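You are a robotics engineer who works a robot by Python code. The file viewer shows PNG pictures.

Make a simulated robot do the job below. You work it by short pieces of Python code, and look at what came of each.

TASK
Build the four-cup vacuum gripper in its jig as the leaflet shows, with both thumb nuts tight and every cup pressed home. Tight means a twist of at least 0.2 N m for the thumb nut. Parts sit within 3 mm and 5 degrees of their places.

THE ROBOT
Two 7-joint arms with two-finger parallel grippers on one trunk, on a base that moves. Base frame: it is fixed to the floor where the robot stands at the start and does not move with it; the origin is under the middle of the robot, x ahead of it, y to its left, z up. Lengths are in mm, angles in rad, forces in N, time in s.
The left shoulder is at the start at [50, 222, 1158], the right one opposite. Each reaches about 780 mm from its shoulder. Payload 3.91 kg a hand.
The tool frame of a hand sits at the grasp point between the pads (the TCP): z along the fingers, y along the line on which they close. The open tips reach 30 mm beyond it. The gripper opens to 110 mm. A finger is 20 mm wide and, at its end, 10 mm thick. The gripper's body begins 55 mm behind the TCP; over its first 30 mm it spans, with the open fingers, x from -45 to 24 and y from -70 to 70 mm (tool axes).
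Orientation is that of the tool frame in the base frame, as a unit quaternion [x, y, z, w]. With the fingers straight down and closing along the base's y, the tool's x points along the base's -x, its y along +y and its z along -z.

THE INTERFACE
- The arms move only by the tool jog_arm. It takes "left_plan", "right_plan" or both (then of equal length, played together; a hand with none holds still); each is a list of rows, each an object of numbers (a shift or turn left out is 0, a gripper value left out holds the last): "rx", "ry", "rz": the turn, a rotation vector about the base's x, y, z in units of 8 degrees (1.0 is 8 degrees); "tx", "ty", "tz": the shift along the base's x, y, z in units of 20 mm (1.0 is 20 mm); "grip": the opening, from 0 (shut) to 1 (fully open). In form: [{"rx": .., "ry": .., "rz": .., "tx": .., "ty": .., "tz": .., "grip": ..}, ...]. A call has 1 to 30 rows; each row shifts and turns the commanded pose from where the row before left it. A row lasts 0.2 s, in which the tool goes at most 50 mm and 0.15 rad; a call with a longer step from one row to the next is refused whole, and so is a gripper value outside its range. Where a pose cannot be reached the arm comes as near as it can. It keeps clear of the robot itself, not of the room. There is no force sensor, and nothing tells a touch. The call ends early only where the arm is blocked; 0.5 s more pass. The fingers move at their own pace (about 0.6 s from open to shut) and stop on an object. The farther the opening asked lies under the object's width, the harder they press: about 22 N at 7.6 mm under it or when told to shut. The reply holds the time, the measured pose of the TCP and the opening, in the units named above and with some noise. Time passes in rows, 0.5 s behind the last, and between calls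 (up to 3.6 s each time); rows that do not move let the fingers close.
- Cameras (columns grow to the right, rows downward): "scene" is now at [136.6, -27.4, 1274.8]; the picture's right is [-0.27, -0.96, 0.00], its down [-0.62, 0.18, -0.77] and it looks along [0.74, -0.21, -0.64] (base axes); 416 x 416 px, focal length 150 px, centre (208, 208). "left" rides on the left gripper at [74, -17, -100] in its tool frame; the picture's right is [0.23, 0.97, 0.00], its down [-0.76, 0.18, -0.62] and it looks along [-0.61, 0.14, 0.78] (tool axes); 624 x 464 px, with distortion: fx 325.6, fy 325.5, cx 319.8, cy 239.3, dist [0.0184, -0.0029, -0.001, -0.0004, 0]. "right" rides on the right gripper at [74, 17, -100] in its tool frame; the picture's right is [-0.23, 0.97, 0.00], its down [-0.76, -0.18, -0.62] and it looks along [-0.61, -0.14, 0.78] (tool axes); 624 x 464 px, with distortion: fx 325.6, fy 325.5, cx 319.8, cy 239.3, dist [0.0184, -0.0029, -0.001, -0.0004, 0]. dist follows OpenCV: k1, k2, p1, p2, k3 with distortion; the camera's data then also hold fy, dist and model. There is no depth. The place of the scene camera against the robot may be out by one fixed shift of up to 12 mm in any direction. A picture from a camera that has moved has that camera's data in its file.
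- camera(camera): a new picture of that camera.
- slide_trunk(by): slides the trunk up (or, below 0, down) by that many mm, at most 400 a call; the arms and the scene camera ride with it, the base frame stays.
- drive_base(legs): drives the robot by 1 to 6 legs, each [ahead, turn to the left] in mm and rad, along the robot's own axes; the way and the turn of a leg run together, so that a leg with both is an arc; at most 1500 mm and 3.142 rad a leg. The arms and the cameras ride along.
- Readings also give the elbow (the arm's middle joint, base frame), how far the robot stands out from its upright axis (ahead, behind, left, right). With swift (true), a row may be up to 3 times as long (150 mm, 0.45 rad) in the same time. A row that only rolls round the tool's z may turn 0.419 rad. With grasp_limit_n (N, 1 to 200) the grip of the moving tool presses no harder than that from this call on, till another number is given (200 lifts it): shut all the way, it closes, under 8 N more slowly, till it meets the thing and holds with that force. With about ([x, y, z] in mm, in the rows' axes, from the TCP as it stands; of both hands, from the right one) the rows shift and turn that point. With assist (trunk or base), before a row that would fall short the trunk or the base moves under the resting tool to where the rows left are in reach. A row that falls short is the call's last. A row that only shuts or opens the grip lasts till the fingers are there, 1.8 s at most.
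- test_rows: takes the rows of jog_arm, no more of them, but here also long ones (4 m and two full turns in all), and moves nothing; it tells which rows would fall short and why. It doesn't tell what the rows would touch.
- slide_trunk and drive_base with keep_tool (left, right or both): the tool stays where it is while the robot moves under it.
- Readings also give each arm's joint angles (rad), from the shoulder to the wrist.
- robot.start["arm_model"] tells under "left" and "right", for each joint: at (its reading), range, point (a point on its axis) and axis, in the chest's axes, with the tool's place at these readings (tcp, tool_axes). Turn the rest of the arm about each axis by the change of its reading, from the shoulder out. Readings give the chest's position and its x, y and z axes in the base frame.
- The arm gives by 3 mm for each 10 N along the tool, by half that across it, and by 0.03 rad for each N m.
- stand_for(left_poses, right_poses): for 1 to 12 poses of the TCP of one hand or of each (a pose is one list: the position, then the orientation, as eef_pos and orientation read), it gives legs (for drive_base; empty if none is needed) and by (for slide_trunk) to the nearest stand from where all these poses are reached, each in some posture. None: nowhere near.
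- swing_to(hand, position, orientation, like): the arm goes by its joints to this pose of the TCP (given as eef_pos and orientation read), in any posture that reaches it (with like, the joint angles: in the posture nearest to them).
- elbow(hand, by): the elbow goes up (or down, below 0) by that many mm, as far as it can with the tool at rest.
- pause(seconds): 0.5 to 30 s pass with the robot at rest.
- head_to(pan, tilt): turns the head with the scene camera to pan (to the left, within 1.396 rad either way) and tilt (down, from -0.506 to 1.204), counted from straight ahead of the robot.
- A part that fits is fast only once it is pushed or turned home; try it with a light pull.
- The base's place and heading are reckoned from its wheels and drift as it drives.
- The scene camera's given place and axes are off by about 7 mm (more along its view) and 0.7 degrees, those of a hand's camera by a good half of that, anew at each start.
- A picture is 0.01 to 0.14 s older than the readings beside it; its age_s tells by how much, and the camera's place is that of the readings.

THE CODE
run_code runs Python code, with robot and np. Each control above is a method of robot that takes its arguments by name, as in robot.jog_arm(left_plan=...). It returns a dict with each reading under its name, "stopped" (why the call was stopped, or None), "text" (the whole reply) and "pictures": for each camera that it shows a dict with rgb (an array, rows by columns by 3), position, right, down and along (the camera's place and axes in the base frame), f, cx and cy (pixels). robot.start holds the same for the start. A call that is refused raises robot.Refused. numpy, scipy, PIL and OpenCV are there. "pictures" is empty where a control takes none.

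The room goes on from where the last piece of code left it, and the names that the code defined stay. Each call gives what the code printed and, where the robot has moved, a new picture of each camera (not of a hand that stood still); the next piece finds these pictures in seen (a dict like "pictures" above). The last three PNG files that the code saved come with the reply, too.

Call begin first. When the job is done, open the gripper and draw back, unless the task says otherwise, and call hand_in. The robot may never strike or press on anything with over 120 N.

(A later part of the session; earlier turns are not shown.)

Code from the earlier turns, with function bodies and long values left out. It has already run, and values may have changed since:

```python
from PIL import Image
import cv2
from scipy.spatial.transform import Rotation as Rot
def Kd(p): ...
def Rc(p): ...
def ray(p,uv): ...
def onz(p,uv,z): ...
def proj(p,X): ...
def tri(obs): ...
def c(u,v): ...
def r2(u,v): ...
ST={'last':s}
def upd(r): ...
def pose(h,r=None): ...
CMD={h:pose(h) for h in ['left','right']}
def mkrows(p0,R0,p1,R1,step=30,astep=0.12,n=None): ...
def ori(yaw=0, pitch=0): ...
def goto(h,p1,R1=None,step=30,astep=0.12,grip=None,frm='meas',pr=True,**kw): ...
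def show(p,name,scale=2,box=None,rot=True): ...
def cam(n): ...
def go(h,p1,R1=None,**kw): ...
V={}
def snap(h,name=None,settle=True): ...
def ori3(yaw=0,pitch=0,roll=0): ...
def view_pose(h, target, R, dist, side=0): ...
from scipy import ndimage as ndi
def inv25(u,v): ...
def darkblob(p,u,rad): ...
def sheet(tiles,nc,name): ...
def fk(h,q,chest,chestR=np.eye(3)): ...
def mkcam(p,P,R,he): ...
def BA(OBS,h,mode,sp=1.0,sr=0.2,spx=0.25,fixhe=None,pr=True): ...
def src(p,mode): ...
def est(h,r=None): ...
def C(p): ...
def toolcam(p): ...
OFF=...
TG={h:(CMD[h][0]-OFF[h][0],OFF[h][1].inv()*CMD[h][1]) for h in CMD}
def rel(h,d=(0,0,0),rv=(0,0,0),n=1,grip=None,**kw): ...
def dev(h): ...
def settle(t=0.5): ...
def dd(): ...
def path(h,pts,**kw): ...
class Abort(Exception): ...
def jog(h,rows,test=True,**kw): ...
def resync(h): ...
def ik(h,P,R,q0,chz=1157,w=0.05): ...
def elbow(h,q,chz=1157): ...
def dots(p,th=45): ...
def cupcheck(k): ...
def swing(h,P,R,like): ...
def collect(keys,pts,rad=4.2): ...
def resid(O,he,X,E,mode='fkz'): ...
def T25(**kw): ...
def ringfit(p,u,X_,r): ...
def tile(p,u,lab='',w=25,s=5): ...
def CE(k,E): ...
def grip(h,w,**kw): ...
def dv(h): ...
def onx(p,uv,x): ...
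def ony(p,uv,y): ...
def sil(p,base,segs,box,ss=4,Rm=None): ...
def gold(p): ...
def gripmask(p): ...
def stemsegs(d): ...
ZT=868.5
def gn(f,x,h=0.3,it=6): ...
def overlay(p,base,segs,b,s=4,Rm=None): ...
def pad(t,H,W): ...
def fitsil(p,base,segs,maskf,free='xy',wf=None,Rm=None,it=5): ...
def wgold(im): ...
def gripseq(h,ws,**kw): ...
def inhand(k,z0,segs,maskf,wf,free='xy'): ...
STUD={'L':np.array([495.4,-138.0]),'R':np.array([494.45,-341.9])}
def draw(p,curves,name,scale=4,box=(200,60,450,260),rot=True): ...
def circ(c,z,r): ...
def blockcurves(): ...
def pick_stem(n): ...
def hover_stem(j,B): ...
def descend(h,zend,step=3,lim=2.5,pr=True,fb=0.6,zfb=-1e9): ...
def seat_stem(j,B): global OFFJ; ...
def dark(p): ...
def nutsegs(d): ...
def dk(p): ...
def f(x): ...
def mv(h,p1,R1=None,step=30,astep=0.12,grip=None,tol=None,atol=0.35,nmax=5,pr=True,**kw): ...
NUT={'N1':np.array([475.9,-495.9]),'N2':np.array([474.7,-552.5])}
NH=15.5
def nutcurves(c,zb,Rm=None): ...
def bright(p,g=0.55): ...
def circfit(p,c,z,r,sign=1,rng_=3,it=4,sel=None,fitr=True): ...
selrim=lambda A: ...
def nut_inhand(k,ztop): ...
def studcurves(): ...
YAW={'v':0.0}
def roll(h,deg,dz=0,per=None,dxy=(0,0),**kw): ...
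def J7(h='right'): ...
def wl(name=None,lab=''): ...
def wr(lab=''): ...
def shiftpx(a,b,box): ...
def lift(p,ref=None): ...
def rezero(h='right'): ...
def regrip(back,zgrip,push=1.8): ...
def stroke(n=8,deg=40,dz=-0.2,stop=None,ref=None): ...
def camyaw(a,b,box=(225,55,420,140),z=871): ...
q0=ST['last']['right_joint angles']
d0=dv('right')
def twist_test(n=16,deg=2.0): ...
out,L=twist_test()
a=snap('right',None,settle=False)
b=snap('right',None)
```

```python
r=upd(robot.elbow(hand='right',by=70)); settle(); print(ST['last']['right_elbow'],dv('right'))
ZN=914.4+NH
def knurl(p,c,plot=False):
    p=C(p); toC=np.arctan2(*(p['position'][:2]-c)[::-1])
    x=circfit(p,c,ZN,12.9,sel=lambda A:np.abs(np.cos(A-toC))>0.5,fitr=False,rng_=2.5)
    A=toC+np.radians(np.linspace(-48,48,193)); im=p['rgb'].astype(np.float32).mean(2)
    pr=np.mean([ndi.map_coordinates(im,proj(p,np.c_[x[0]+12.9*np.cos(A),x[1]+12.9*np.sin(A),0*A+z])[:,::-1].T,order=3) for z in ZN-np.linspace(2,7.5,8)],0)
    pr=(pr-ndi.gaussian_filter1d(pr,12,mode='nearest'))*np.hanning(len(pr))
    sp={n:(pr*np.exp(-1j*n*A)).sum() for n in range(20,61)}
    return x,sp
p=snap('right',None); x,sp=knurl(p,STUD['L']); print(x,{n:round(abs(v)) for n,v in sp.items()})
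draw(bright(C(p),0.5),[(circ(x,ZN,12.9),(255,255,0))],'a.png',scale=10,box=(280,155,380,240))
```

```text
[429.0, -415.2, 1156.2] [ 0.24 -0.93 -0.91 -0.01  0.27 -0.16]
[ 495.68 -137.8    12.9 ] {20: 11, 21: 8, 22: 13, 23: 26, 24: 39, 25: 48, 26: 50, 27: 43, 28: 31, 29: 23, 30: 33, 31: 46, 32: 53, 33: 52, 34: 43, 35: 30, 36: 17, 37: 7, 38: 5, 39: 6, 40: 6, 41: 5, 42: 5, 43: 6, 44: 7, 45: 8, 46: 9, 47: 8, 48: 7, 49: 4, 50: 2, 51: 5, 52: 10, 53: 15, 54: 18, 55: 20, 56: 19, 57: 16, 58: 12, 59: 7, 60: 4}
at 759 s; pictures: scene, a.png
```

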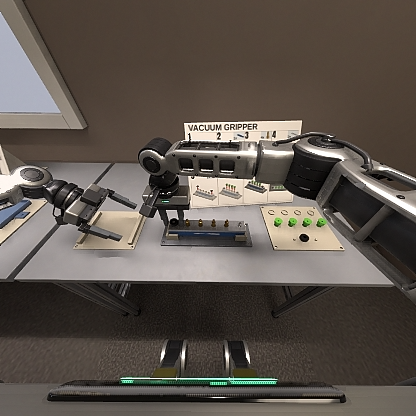

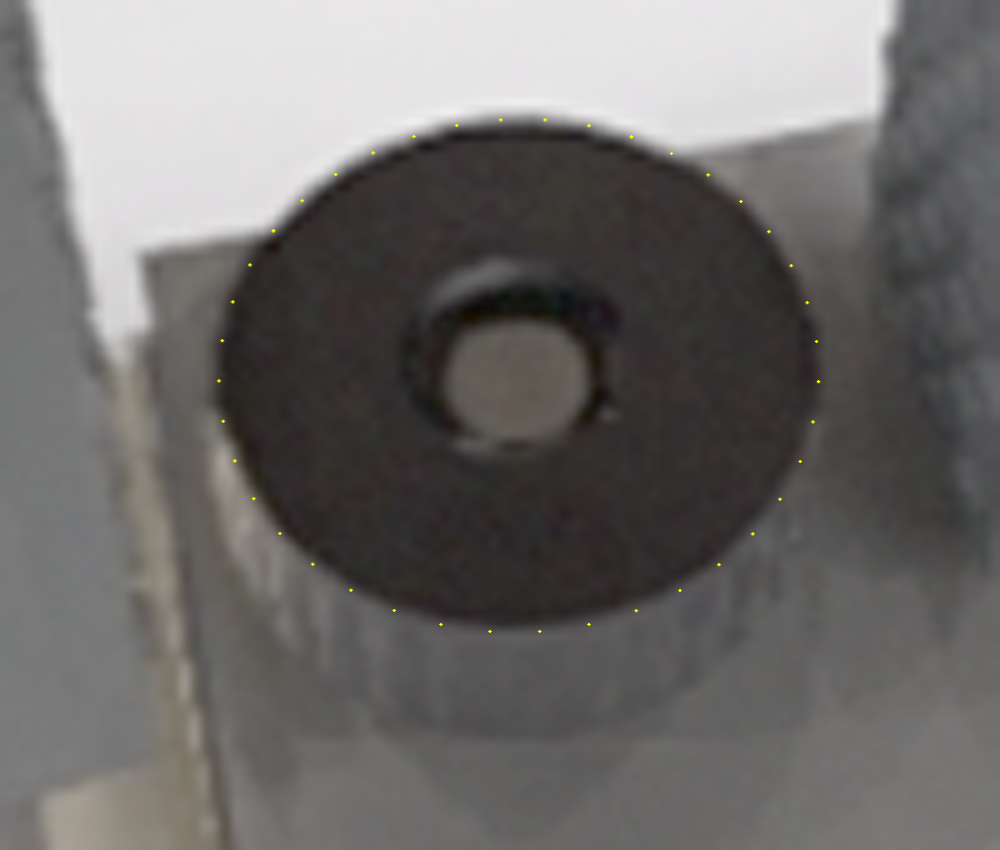

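```python
def recentre(z):
    rezero(); d=dv('right'); c_=np.r_[-0.8*d[:2],0]; dz=z-est('right')[0][2]
    rel('right',c_+[0,0,2.5],n=1); rel('right',(0,0,-2.5+dz),n=1); OFF['right']=(OFF['right'][0]+c_,OFF['right'][1]); TG['right']=(TG['right'][0]-c_,TG['right'][1]); settle(); print('centred',dv('right'),est('right')[0])
roll('right',160); recentre(947.5)
def ktile(p,lab):
    t=cv2.resize(bright(p,0.5)['rgb'][160:205,290:365],None,fx=8,fy=8,interpolation=cv2.INTER_CUBIC)[::-1,::-1].copy(); cv2.putText(t,lab,(4,20),0,0.7,(255,0,0),2); return t
def trials(c,degs,box):
    p=snap('right',None); x,sp0=knurl(p,c); n=max(sp0,key=lambda k:abs(sp0[k])); print('teeth',n,abs(sp0[n])); ts=[ktile(p,'ref')]
    for dg in degs:
        gripseq('right',[30,26,22,18,0]); roll('right',-dg,per=2.0); w=ST['last']['right_grip_width']
        a=snap('right',None,settle=False); j=J7(); gripseq('right',[30,36]); b=snap('right',None); sb=camyaw(a,b,box=box); j2=J7()
        roll('right',dg); p=snap('right',None,settle=False); x,sp=knurl(p,c)
        print('twist',dg,'width',w,'spring',sb,'~%.2f Nm'%(-np.radians(sb[0])/0.03),'dJ7 %.3f'%(j2-j),'nut turned %.2f deg'%(-np.degrees(np.angle(sp[n]/sp0[n]))/n)); ts.append(ktile(p,str(dg)))
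    sheet(ts,3,'a.png'); return b
b=trials(STUD['L'],[3,6,10,16,24],(215,20,440,140)); show(b,'b.png',2,(0,0,624,330))
```

```text
centred [-0.35  0.41 -1.12 -0.    0.55 -0.19] [ 496.15 -137.04  946.38]
teeth 29 128.3890942722124
right grip 24.7 dv [ 0.29 -0.36 -1.19 -0.01  0.55 -0.3 ]
right grip 35.6 dv [ 0.03 -0.07 -0.63  0.03  0.47 -0.01]
twist 3 width 24.8 spring [-0.27  0.07 -0.04  0.28] ~0.16 Nm dJ7 0.006 nut turned 0.27 deg
right grip 24.5 dv [-0.   -0.26 -0.62 -0.03  0.48  0.03]
right grip 36.0 dv [-1.03  0.74 -0.8  -0.24  0.46  0.17]
twist 6 width 24.8 spring [-0.32  0.11 -0.57  0.43] ~0.19 Nm dJ7 0.005 nut turned -1.29 deg
right grip 24.8 dv [-0.84  0.71 -0.8  -0.25  0.4  -0.04]
right grip 36.2 dv [-1.28  0.54 -2.33 -0.12  0.48  0.02]
twist 10 width 24.9 spring [-0.45  0.21  0.15  0.97] ~0.26 Nm dJ7 0.012 nut turned -1.38 deg
right grip 24.7 dv [-0.81  0.28  0.16 -0.18  0.51  0.1 ]
right grip 36.2 dv [-0.53  0.54  0.22 -0.    0.39 -0.12]
twist 16 width 25.0 spring [-0.38  0.11 -0.18  0.86] ~0.22 Nm dJ7 0.007 nut turned -1.63 deg
right grip 24.8 dv [-0.75  1.11  0.81 -0.1   0.51  0.01]
right grip 36.0 dv [-0.64 -0.22  0.04 -0.09  0.28  0.2 ]
twist 24 width 24.8 spring [ 0.03 -0.27 -0.33 -0.  ] ~-0.02 Nm dJ7 0.001 nut turned -1.93 deg
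at 799 s; pictures: scene, right, a.png, b.png
```

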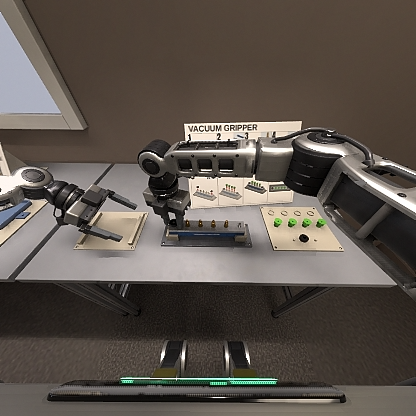

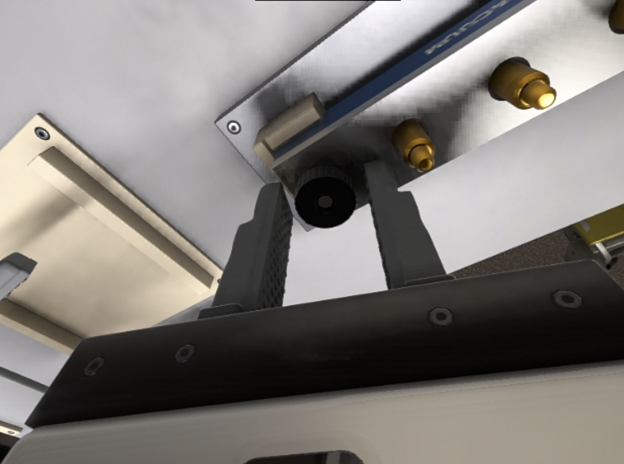

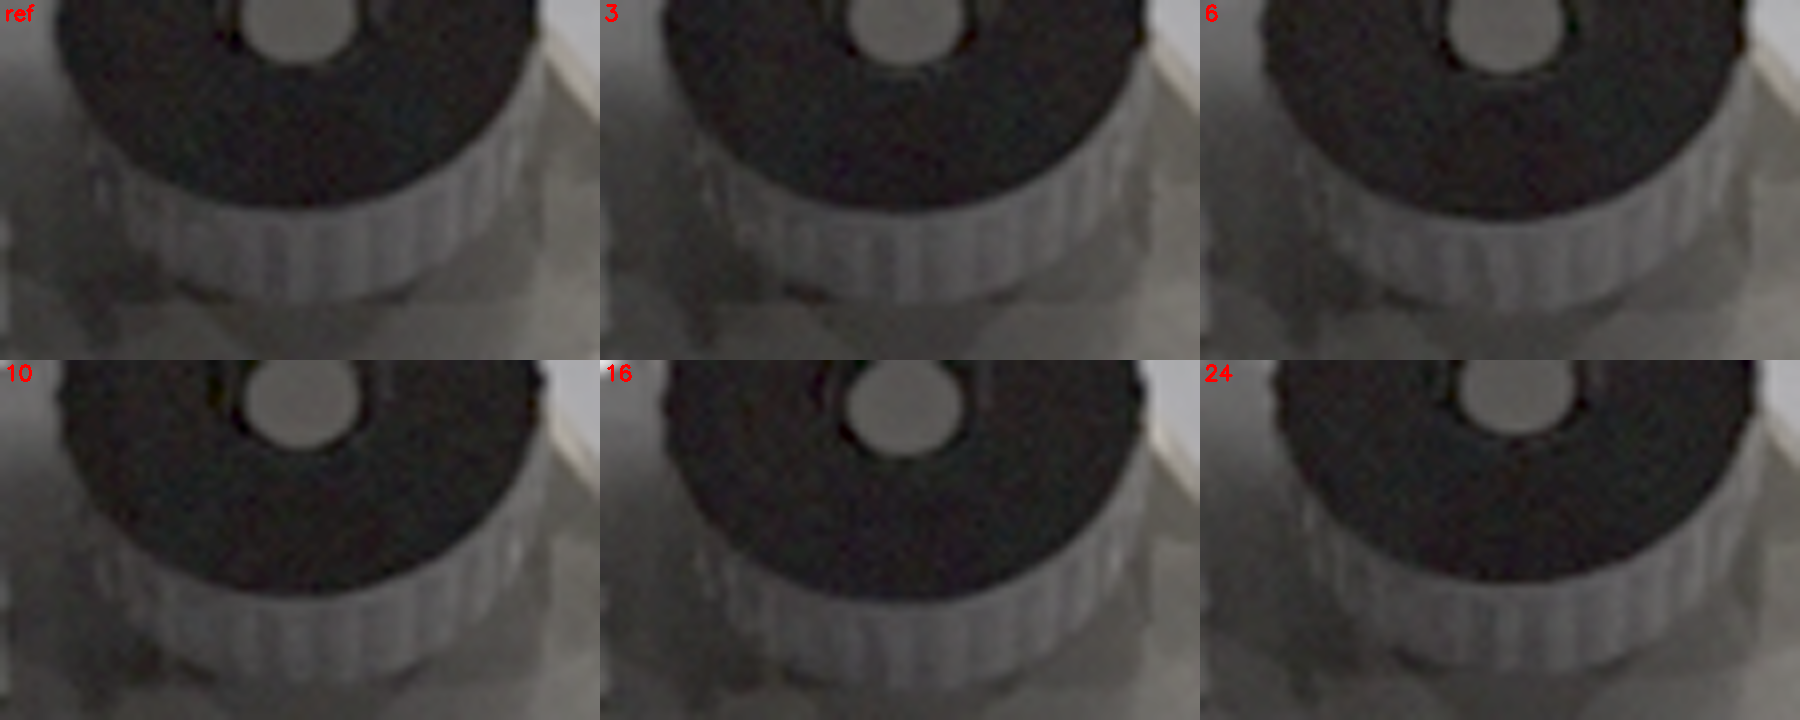

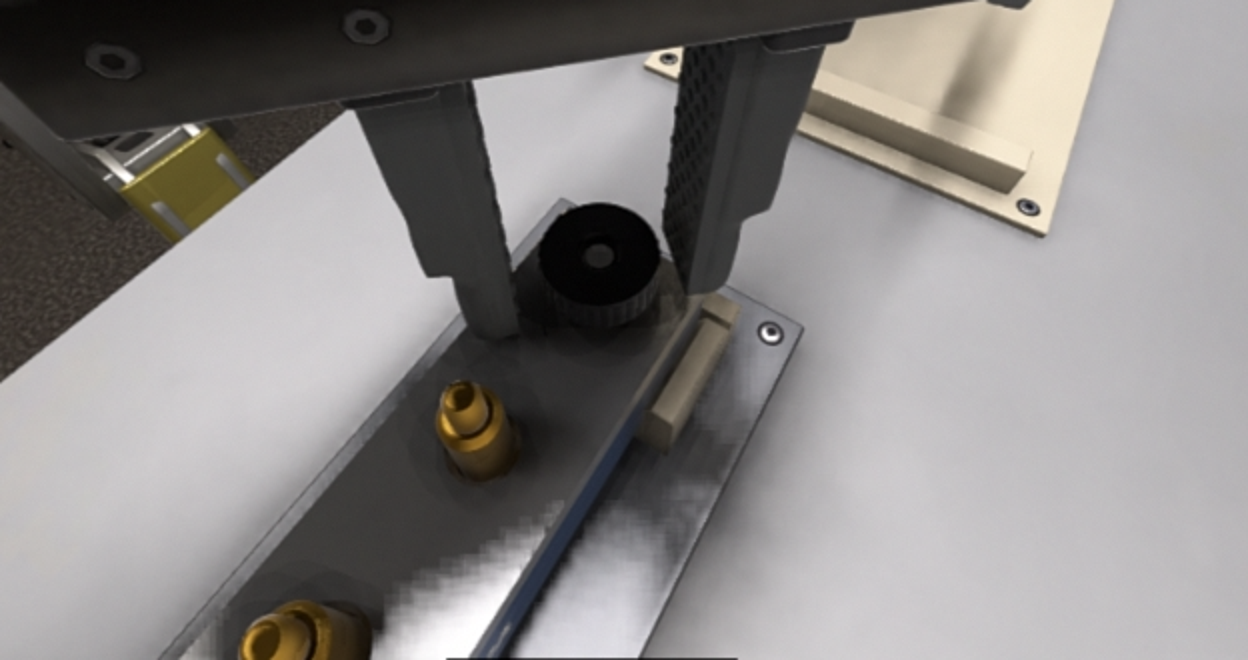

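```python
def rawroll(deg,n):
    h='right'; P,R=CMD[h]; ax=-R.apply([0,0,1.]); v=ax*deg/n/8
    r=jog(h,[dict(rx=float(v[0]),ry=float(v[1]),rz=float(v[2]))]*n)
    CMD[h]=(P,Rot.from_rotvec(ax*deg,degrees=True)*R); TG[h]=(TG[h][0],Rot.from_euler('z',deg,degrees=True)*TG[h][1]); OFF[h]=(OFF[h][0],CMD[h][1]*TG[h][1].inv()); YAW['v']+=deg; return r
def decay(dg,n,box):
    gripseq('right',[30,26,22,18,0]); rawroll(-dg,n); S=[]
    for t in [0,0.5,1.5]:
        if t: settle(t)
        S.append((ST['last']['t'],J7(),snap('right',None,settle=False)))
    gripseq('right',[30,36]); b=snap('right',None)
    for t,j,a in S:
        sb=camyaw(a,b,box=box); print('  twist',dg,'t',t,'spring',sb,'~%.2f Nm'%(-np.radians(sb[0])/0.03),'dJ7 %.3f'%(J7()-j))
    roll('right',dg)
recentre(947.5); p=snap('right',None); x,sp0=knurl(p,STUD['L'])
for dg,n in [(8,2),(12,3),(7,2)]:
    decay(dg,n,(215,20,440,140)); x,sp=knurl(snap('right',None,settle=False),STUD['L']); print('nut turned %.2f deg'%(-np.degrees(np.angle(sp[29]/sp0[29]))/29))
```

```text
centred [ 0.1   0.66  0.56 -0.22  0.43  0.04] [ 496.6  -136.79  948.06]
right grip 24.6 dv [ 0.1   0.66  0.56 -0.22  0.43 -0.07]
right grip 35.9 dv [ 0.27  0.24  0.88 -0.05  0.32  0.1 ]
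  twist 8 t 804.1 spring [-0.58  0.05  0.02  0.4 ] ~0.34 Nm dJ7 0.006
  twist 8 t 804.6 spring [-0.07 -0.02 -0.    0.06] ~0.04 Nm dJ7 0.002
  twist 8 t 806.1 spring [ 0.04 -0.02  0.02 -0.02] ~-0.02 Nm dJ7 0.000
nut turned -0.32 deg
right grip 24.9 dv [ 0.59  0.19  1.32 -0.09  0.21  0.13]
right grip 36.3 dv [ 1.11 -0.31  0.78 -0.07  0.19 -0.27]
  twist 12 t 812.0 spring [-0.68  0.09 -0.15  1.43] ~0.40 Nm dJ7 0.014
  twist 12 t 812.5 spring [-0.45  0.08 -0.16  1.12] ~0.26 Nm dJ7 0.011
  twist 12 t 814.0 spring [-0.39  0.07 -0.12  0.98] ~0.23 Nm dJ7 0.009
nut turned -2.01 deg
right grip 24.9 dv [ 0.59 -0.09  0.79 -0.04  0.32 -0.07]
right grip 35.6 dv [0.15 0.39 1.18 0.03 0.27 0.17]
  twist 7 t 819.7 spring [-0.5   0.11  0.02  0.54] ~0.29 Nm dJ7 0.003
  twist 7 t 820.2 spring [-0.09  0.08  0.02 -0.01] ~0.05 Nm dJ7 0.002
  twist 7 t 821.7 spring [ 0.03  0.05  0.04 -0.1 ] ~-0.02 Nm dJ7 0.000
nut turned -1.74 deg
at 825 s; pictures: scene
```

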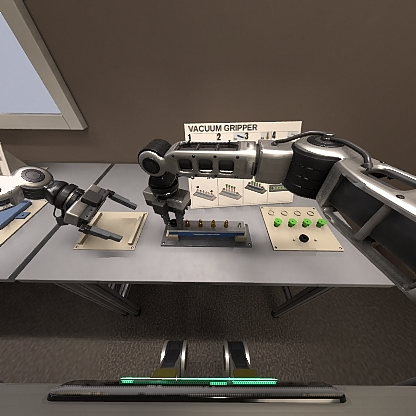

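```python
recentre(947.5); p=snap('right',None); x,sp0=knurl(p,STUD['L'])
decay(32,4,(215,20,440,140)); x,sp=knurl(snap('right',None,settle=False),STUD['L']); print('nut turned %.2f deg'%(-np.degrees(np.angle(sp[29]/sp0[29]))/29))
mv('right',[*TG['right'][0][:2],1005],step=12)
roll('right',90-YAW['v']); print(YAW,dv('right'))
mv('left',[480,90,1030],ori(-90,30))
mv('right',[485,-400,1005],ori(90,0))
mv('right',[*NUT['N2'],990],ori(90,0),grip=40)
mv('right',[*NUT['N2'],935],ori(90,0),tol=0.7)
p=C(snap('right','v1',settle=False)); x=circfit(p,NUT['N2'],ZT+NH,12.9,sel=lambda A:np.abs(np.sin(A))>0.5,fitr=False); print(x,p['chest'],p['q'])
draw(bright(p),nutcurves(x,ZT),'a.png',scale=6,box=(220,70,430,220))
```

```text
centred [ 0.87 -0.   -0.67 -0.05  0.15 -0.03] [ 497.37 -137.45  946.83]
right grip 24.6 dv [ 0.16  0.38 -0.62 -0.15  0.17  0.02]
right grip 35.8 dv [ 0.41  0.03 -0.32 -0.02  0.38  0.14]
  twist 32 t 830.2 spring [ 0.04  0.11 -0.05  0.14] ~-0.02 Nm dJ7 0.000
  twist 32 t 830.7 spring [0.07 0.06 0.05 0.01] ~-0.04 Nm dJ7 0.000
  twist 32 t 832.2 spring [-0.01  0.02  0.04  0.06] ~0.01 Nm dJ7 0.000
nut turned -0.49 deg
right est [ 496.86 -137.17 1003.57] err [ 0.36  0.28 -1.43] rot [-0.13  0.38 -0.06] off [ 0.33  3.97 -6.67] it 0 grip 35.8 t 837.3
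{'v': 90.0} [-0.95  0.82 -0.41  0.    0.38  0.22]
left est [ 480.05   92.32 1030.89] err [0.05 2.32 0.89] rot [-0.14 -0.42  0.17] off [-3.29  1.63 -0.38] it 0 grip 109.9 t 840.8
right est [ 482.58 -398.1  1005.17] err [-2.42  1.9   0.17] rot [0.08 0.34 0.11] off [ 0.33  3.97 -6.67] it 0 grip 35.8 t 843.5
right est [ 472.53 -551.31  989.5 ] err [-2.17  1.19 -0.5 ] rot [0.05 0.38 0.04] off [ 0.33  3.97 -6.67] it 0 grip 39.9 t 845.6
right est [ 474.6  -552.45  935.08] err [-0.1   0.05  0.08] rot [-0.04 -0.11  0.09] off [ 2.39  3.62 -7.31] it 2 grip 39.9 t 849.1
[ 475.15 -552.59   12.9 ] [82.6, -238.3, 1156.9] [1.424, 1.232, -1.508, 1.984, 1.494, -1.52, -0.82]
at 849 s; pictures: scene, right, left, a.png
```

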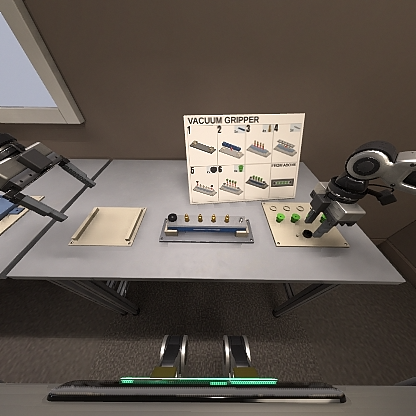

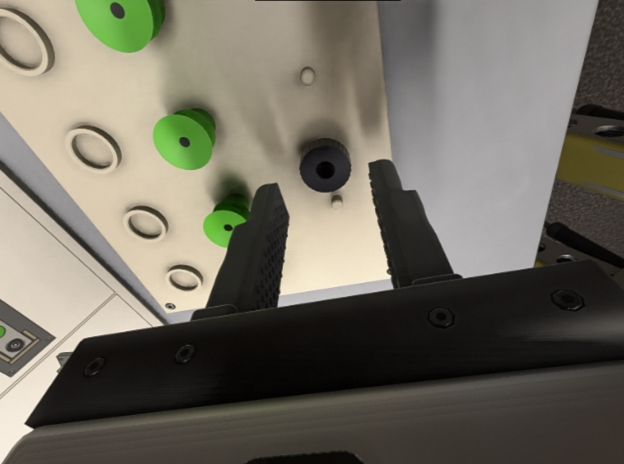

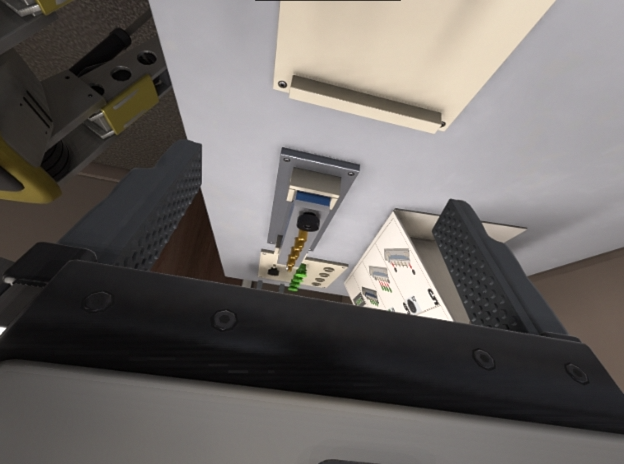

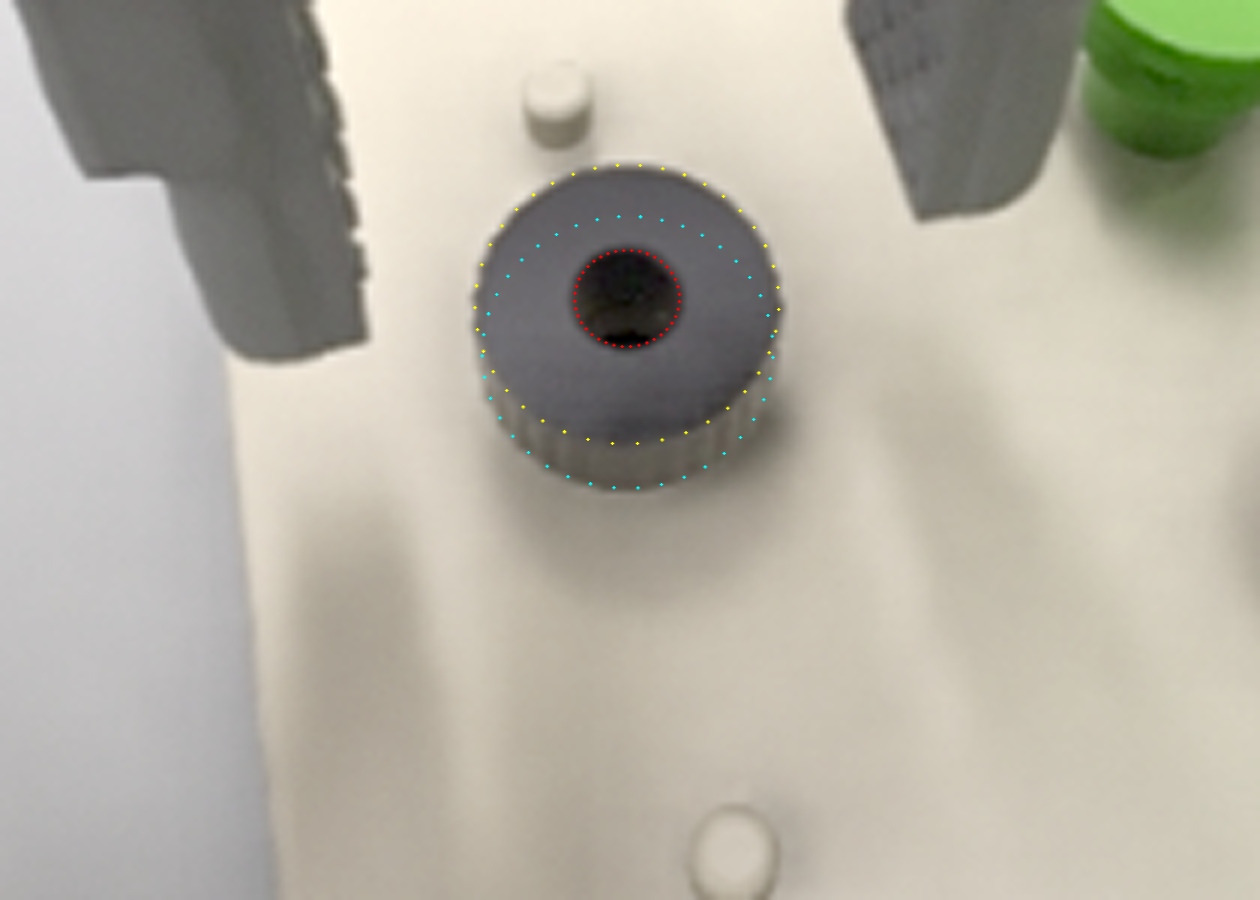

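```python
mv('right',[x[0],x[1],903],step=8,tol=0.6)
p=C(snap('right','v2',settle=False)); x=circfit(p,x[:2],ZT+NH,12.9,sel=lambda A:np.abs(np.sin(A))>0.5,fitr=False); print(x,x[:2]-est('right')[0][:2])
r=gripseq('right',[34,30,26,22,18,0]); NZ=est('right')[0][2]-ZT; assert 23.5<r['right_grip_width']<26.5
mv('right',[*TG['right'][0][:2],1000],step=12)
snap('right','v3',settle=False); xN=nut_inhand('v3',NZ-NH); print('in hand',xN,NZ)
draw(bright(toolcam(V['v3'])),[(circ(xN,NZ-NH,13),(255,255,0)),(circ(xN,NZ-NH,4.6),(255,0,0))],'b.png',scale=6,box=(270,140,380,240))
mv('right',[*STUD['R'],1000],ori(90,0),pr=False)
mv('right',[*STUD['R'],988],ori(90,0),tol=0.6); YAW['v']=90
ks=[]
for a in [-90,90,90,60]:
    roll('right',a); print(YAW,dv('right'),ST['last']['right_joint angles'],ST['last']['chest position'])
    ks.append('v5_%d'%YAW['v']); snap('right',ks[-1],settle=False)
sheet([draw(bright(C(k),0.8),studcurves(),None,scale=8,box=(295,130,355,190)) for k in ks],4,'a.png')
```

```text
right est [ 475.46 -552.08  902.96] err [ 0.31  0.51 -0.04] rot [-0.   -0.17  0.08] off [ 2.53  3.36 -6.14] it 1 grip 39.9 t 851.9
[ 475.45 -552.11   12.9 ] [-0.01 -0.03]
right grip 24.8 dv [-0.2   0.51 -0.72 -0.   -0.05  0.08]
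right est [ 474.14 -553.04 1001.07] err [-1.01 -0.45  1.07] rot [-0.   -0.12  0.12] off [ 2.53  3.36 -6.14] it 0 grip 24.8 t 856.9
in hand [ 0.45 -0.07 12.9 ] 33.782488347040044
right est [ 495.   -342.43  987.86] err [ 0.55 -0.53 -0.14] rot [ 0.01 -0.13  0.01] off [ 2.01  3.19 -5.63] it 1 grip 24.8 t 861.5
{'v': 0.0} [ 0.51 -1.12  0.97  0.13 -0.37 -0.05] [1.52, 0.599, -1.45, 1.876, 1.553, -1.667, 1.274] [82.7, -238.6, 1161.0]
{'v': 90.0} [ 0.23 -1.17  1.09  0.14 -0.04 -0.26] [1.524, 0.599, -1.457, 1.873, 1.56, -1.663, -0.295] [82.4, -239.1, 1161.8]
{'v': 180.0} [-0.12 -1.19  0.89 -0.19 -0.12 -0.28] [1.532, 0.597, -1.466, 1.874, 1.562, -1.662, -1.862] [82.5, -238.1, 1161.4]
{'v': 240.0} [-0.15 -0.6  -0.4  -0.37 -0.48 -0.15] [1.557, 0.595, -1.477, 1.876, 1.576, -1.66, -2.906] [83.0, -238.8, 1154.4]
at 869 s; pictures: scene, right, b.png, a.png
```

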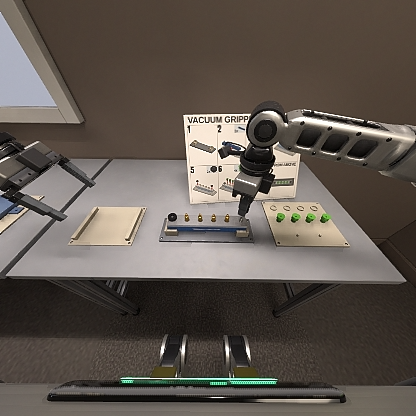

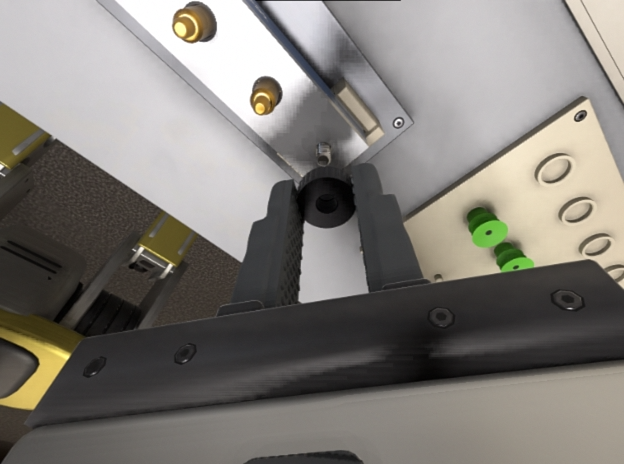

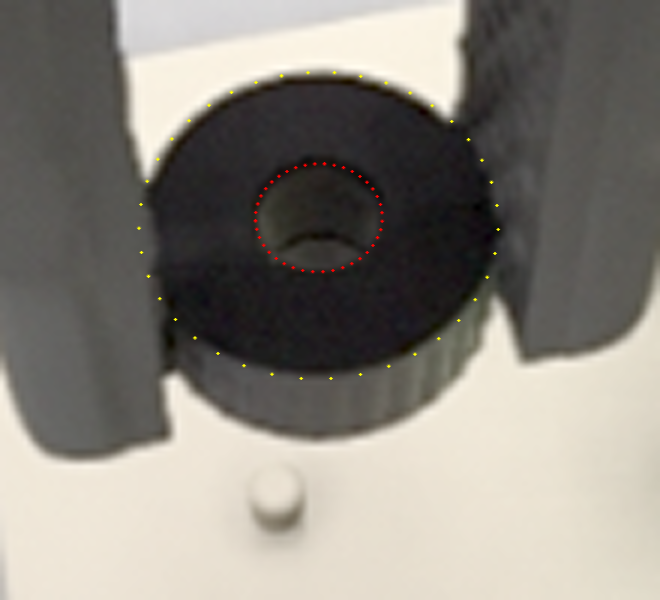

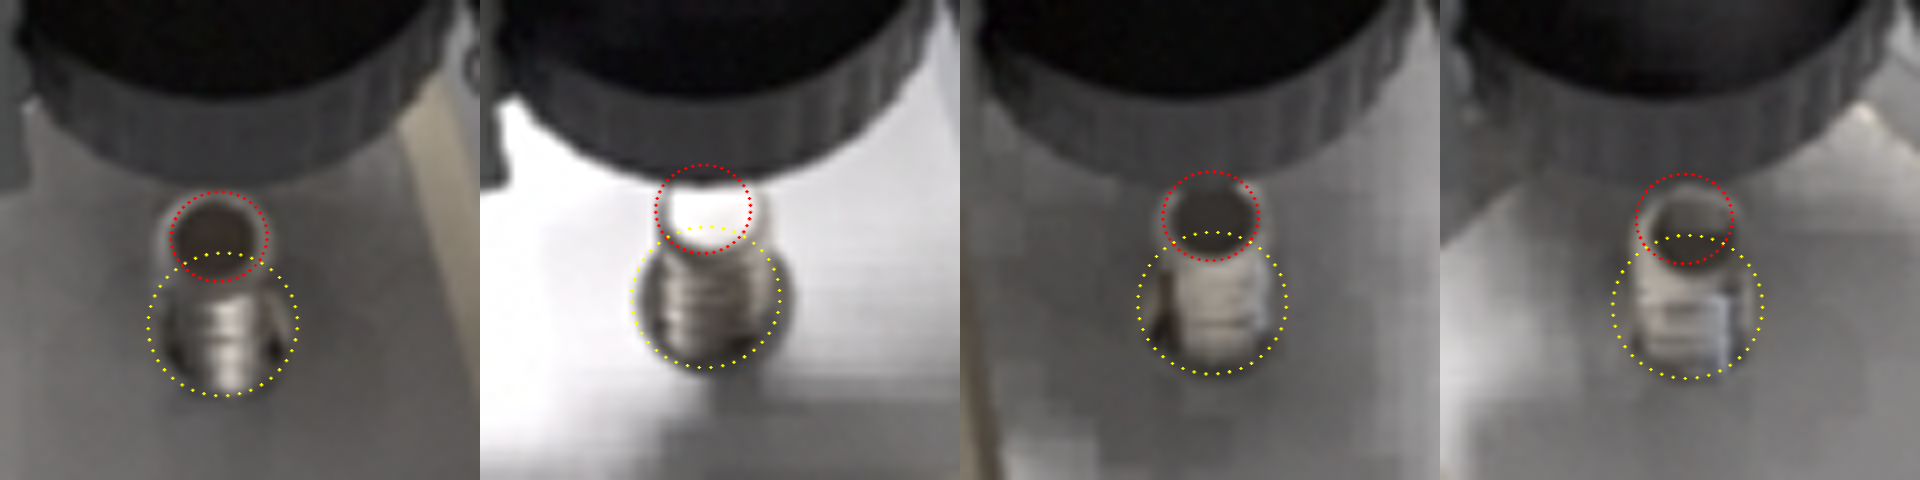

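```python
STUD['R']=np.array([494.85,-341.7]); NZ=34.2; xN=nut_inhand('v3',NZ-NH); print(xN)
Rn=ori(YAW['v'],0); tgt=STUD['R']-Rn.apply([xN[0],xN[1],0])[:2]; print(tgt)
mv('right',[*tgt,970],Rn,step=6,tol=0.45,atol=0.25)
ok=descend('right',948,step=2.2,lim=1.8,fb=0.5,zfb=964)
z=est('right')[0][2]; print(z); assert 950<z<956
LIFT=lambda p:0
stroke(n=4,deg=80,dz=-0.25)
```

```text
[ 0.16 -0.11 12.9 ]
[ 494.87 -341.89]
right est [ 494.63 -341.72  970.05] err [-0.24  0.17  0.05] rot [ 0.14  0.08 -0.13] off [ 2.62  3.51 -5.17] it 2 grip 24.8 t 872.5
z 967.8 [ 0.95 -0.02  0.84  0.17 -0.02 -0.14]
z 965.6 [ 0.04  0.16  1.02  0.12  0.01 -0.15]
z 963.4 [ 0.13 -0.55  0.5   0.11  0.05 -0.21]
z 961.2 [-0.15 -0.46  0.65  0.13  0.13 -0.22]
z 959.0 [ 0.4  -0.17  1.17  0.2  -0.05 -0.23]
z 956.8 [-0.09 -0.43  0.97  0.38  0.03 -0.17]
z 954.6 [-0.17 -0.23  0.82  0.16  0.09 -0.23]
z 952.4 [-0.09 -0.48  0.62  0.34 -0.01 -0.18]
z 950.2 [-0.15  0.22  3.24  0.33 -0.07 -0.06]
contact at [ 494.72 -341.67  953.44]
953.4424506868971
yaw 160 z 952.42 [-0.35  0.12  2.47  0.56  0.44  0.11] -1.532 24.8 lift 0.00
yaw 80 z 952.32 [ 0.45 -0.52  2.62  0.57  0.27  0.06] -0.138 24.8 lift 0.00
yaw 0 z 953.21 [ 0.11 -0.43  3.76  0.62 -0.2   0.13] 1.26 24.8 lift 0.00
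yaw -80 z 950.73 [ 0.16 -0.92  1.53  0.38 -0.12 -0.16] 2.655 24.8 lift 0.00
at 893 s; pictures: scene, right, a.png
```

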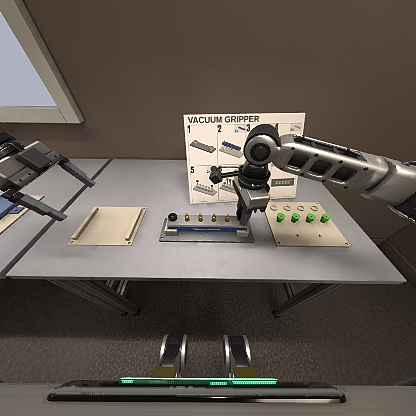

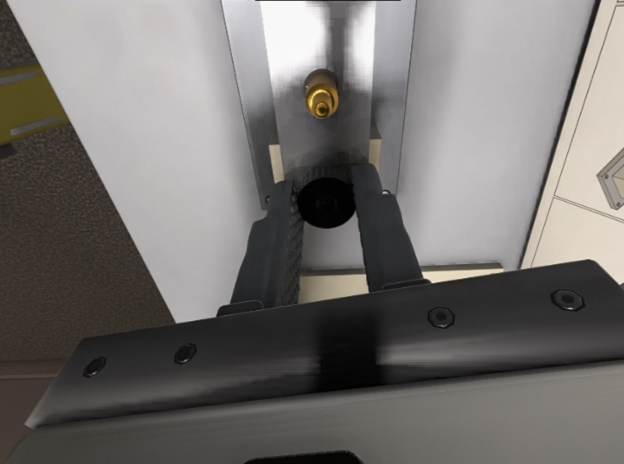

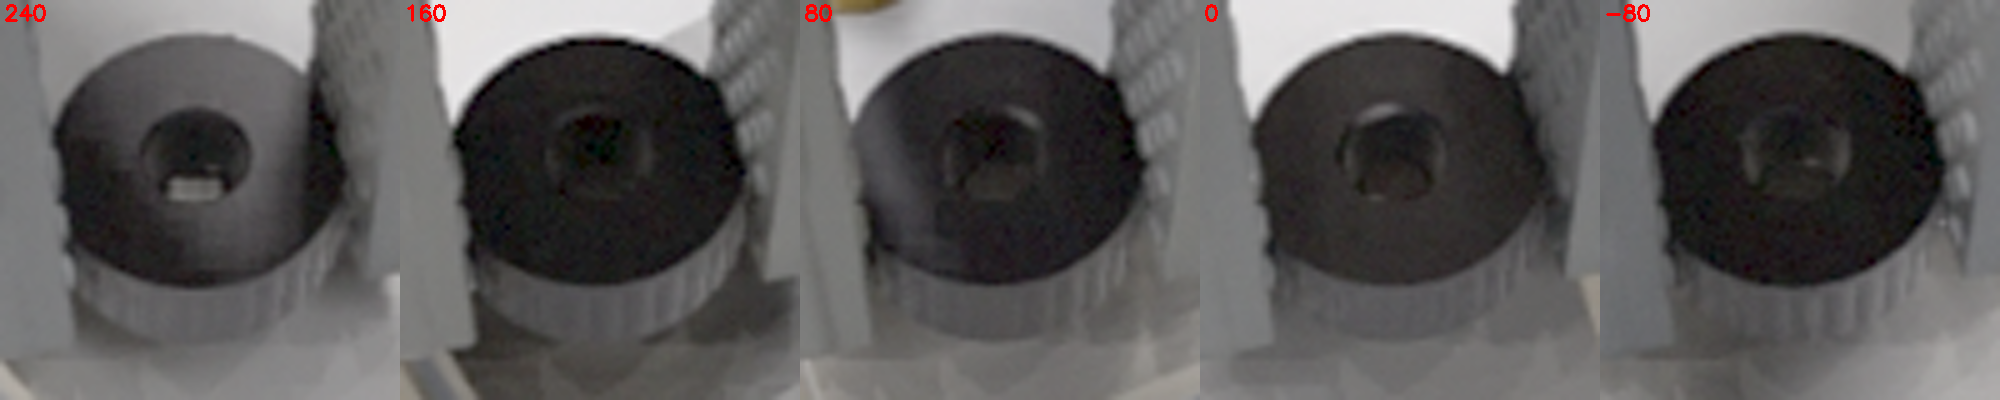

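```python
S=[]
for back,zg_ in [(312,950.8),(320,949.8),(320,948.8)]:
    regrip(back,zg_,push=1.5); stroke(n=4,deg=80,dz=-0.35); S.append(np.array(Image.open('a.png')))
Image.fromarray(np.vstack(S)).save('a.png'); print(ST['last']['right_elbow'],ST['last']['chest position'])
```

```text
right grip 35.8 dv [-0.01 -0.98  1.62  0.3  -0.23 -0.12]
free dv [-0.16 -0.99  0.    0.14  0.33 -0.16] [ 494.71 -342.88  950.1 ] [83.5, -238.5, 1153.6] off [ 2.25  3.36 -6.07]
corr dv [-0.15  0.49  0.95  0.28  0.24 -0.17]
right grip 25.3 dv [-0.15 -0.26  0.35  0.04  0.23 -0.11]
pushed [ 0.32  0.15  1.69  0.24  0.25 -0.23]
yaw 152 z 952.21 [ 0.88 -0.18  3.26  0.54  0.73 -0.16] -1.393 25.2 lift 0.00
yaw 72 z 952.22 [ 0.94  0.    3.62  0.82  0.08 -0.16] 0.005 25.2 lift 0.00
yaw -8 z 951.99 [ 0.5   0.32  3.74  0.41 -0.33 -0.17] 1.405 25.2 lift 0.00
yaw -88 z 951.84 [ 0.36  0.05  3.94  0.24 -0.26 -0.09] 2.796 25.0 lift 0.00
right grip 36.0 dv [ 0.36  0.05  3.94  0.24 -0.26 -0.09]
free dv [ 0.41  0.68  0.   -0.07  0.08  0.02] [ 495.28 -341.21  950.06] [83.3, -239.6, 1152.2] off [ 2.37  4.15 -8.23]
corr dv [ 0.41 -0.32  0.49  0.01  0.06 -0.1 ]
right grip 24.5 dv [ 0.41 -0.32  0.49  0.01  0.06 -0.1 ]
pushed [ 0.51 -0.32  2.11 -0.02 -0.05 -0.1 ]
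yaw 152 z 949.76 [-0.15 -0.19  1.81  0.39  0.33 -0.09] -1.388 24.5 lift 0.00
yaw 72 z 948.40 [0.57 0.39 0.8  1.02 0.27 0.14] -0.002 24.5 lift 0.00
yaw -8 z 948.08 [ 0.34 -0.48  0.83  0.64 -0.27 -0.35] 1.407 24.5 lift 0.00
yaw -88 z 948.74 [ 0.58 -1.08  1.84  0.38 -0.41 -0.16] 2.793 24.5 lift 0.00
right grip 35.6 dv [ 0.52 -0.19  1.92  0.45  0.05 -0.05]
free dv [ 0.58 -0.32  0.   -0.08 -0.11  0.  ] [ 495.44 -342.21  950.29] [83.6, -237.8, 1154.7] off [  2.04   3.6  -11.62]
corr dv [-0.34 -0.22 -1.47 -0.13 -0.05  0.07]
right grip 25.1 dv [-0.32 -0.4  -1.72  0.32 -0.04 -0.06]
pushed [ 0.22 -0.35 -0.25  0.18 -0.11 -0.07]
yaw 152 z 945.84 [-0.37  0.78 -1.11  0.15  0.23  0.1 ] -1.386 25.1 lift 0.00
yaw 72 z 946.30 [ 0.31  0.26 -0.3   0.75  0.17 -0.22] 0.007 25.1 lift 0.00
yaw -8 z 945.96 [-0.26  0.1  -0.29  0.53 -0.06 -0.32] 1.407 25.1 lift 0.00
yaw -88 z 945.95 [-0.27 -0.19  0.05  0.11 -0.21 -0.2 ] 2.798 25.1 lift 0.00
[388.2, -610.1, 1101.2] [82.8, -238.2, 1153.4]
at 959 s; pictures: scene, right, a.png
```

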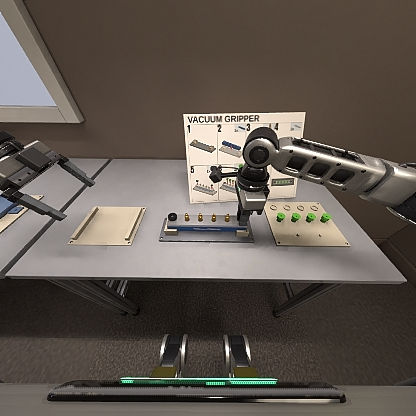

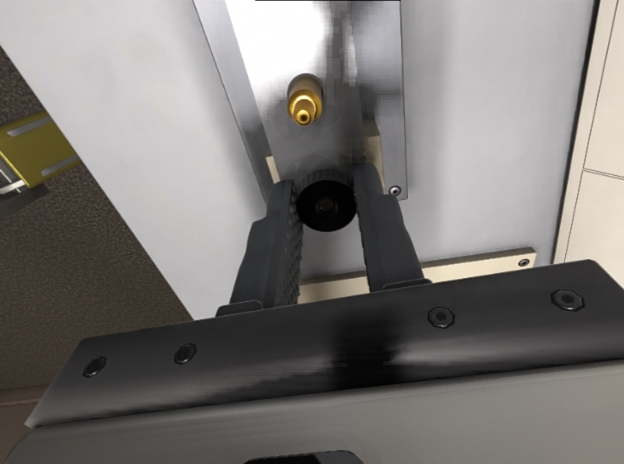

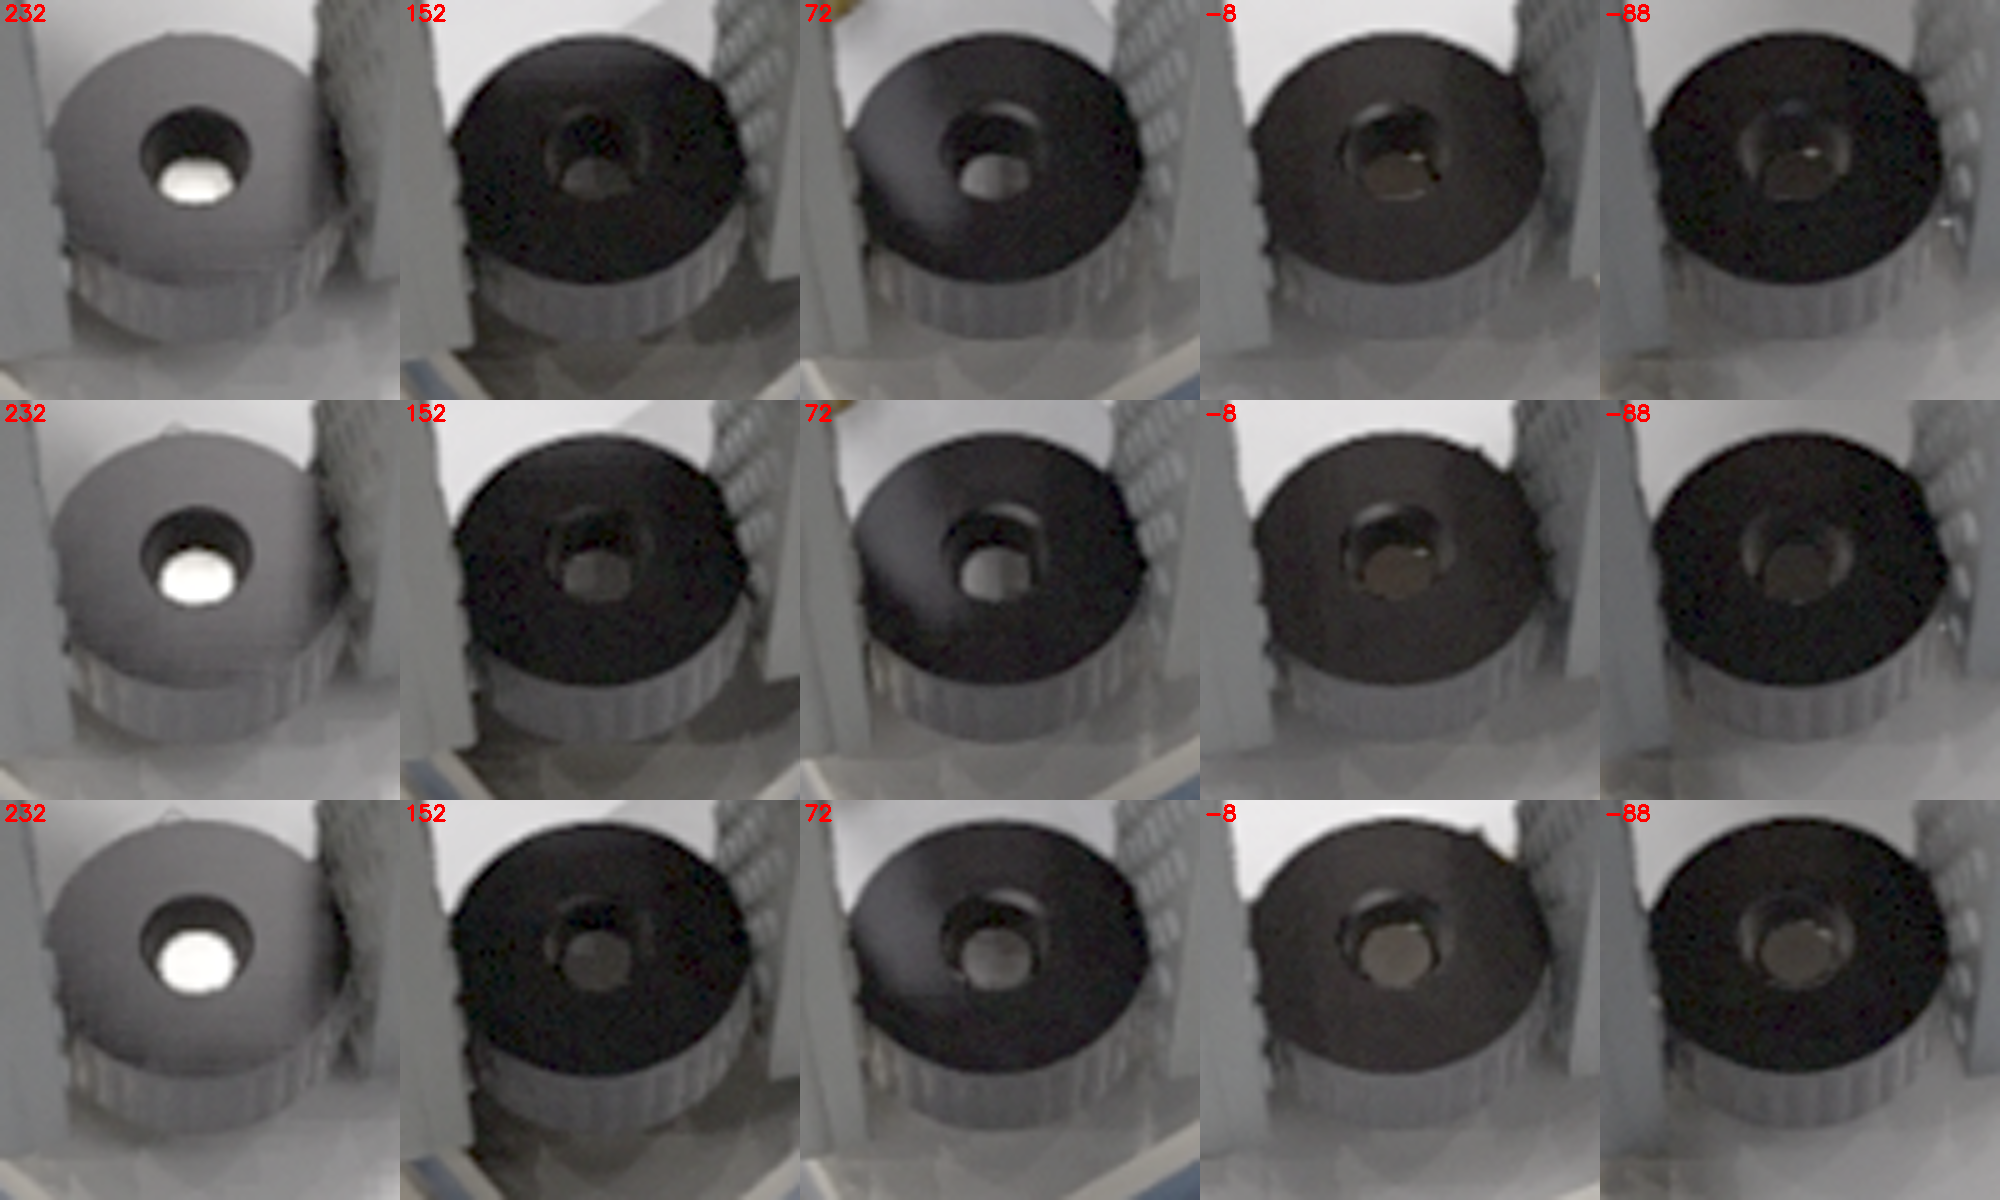

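```python
regrip(320,948.3,push=1.3); stroke(n=8,deg=40,dz=-0.08)
a=snap('right',None,settle=False); gripseq('right',[30,36]); b=snap('right',None); print('spring back',camyaw(a,b,box=(215,20,400,150),z=900))
```

```text
right grip 35.9 dv [-1.37 -0.04 -0.45  0.06 -0.06  0.06]
free dv [-0.86  0.1   0.   -0.03 -0.19  0.11] [ 494.01 -341.79  946.25] [82.7, -238.8, 1149.3] off [  1.58   3.86 -11.96]
corr dv [ 0.62  0.56  0.54  0.06 -0.27  0.04]
right grip 25.2 dv [-0.31  0.78 -0.16  0.06 -0.16  0.04]
pushed [-0.02  0.22  1.13  0.11 -0.18  0.04]
yaw 192 z 948.40 [ 0.95 -0.22  1.48  0.23 -0.02  0.05] -2.086 25.2 lift 0.00
yaw 152 z 947.29 [-0.06 -0.12  0.45  0.33  0.58  0.09] -1.393 25.2 lift 0.00
yaw 112 z 946.64 [ 0.35 -0.77 -0.12  0.39  0.38 -0.13] -0.693 24.7 lift 0.00
yaw 72 z 947.79 [ 0.36 -0.61  1.11  0.63  0.27  0.18] -0.002 24.4 lift 0.00
yaw 32 z 947.16 [0.51 0.02 0.56 0.62 0.02 0.25] 0.7 24.4 lift 0.00
yaw -8 z 946.98 [ 0.71 -0.57  0.46  0.68 -0.19  0.12] 1.398 24.8 lift 0.00
yaw -48 z 947.18 [-0.06 -0.68  0.74  0.36 -0.22  0.5 ] 2.091 24.8 lift 0.00
yaw -88 z 945.88 [-0.2  -0.05 -0.48  0.08 -0.3   0.26] 2.798 25.2 lift 0.00
right grip 35.7 dv [-0.2  -0.05 -0.48  0.08 -0.3   0.26]
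spring back [-0.06 -0.1  -0.06 -0.23]
at 985 s; pictures: scene, right, a.png
```

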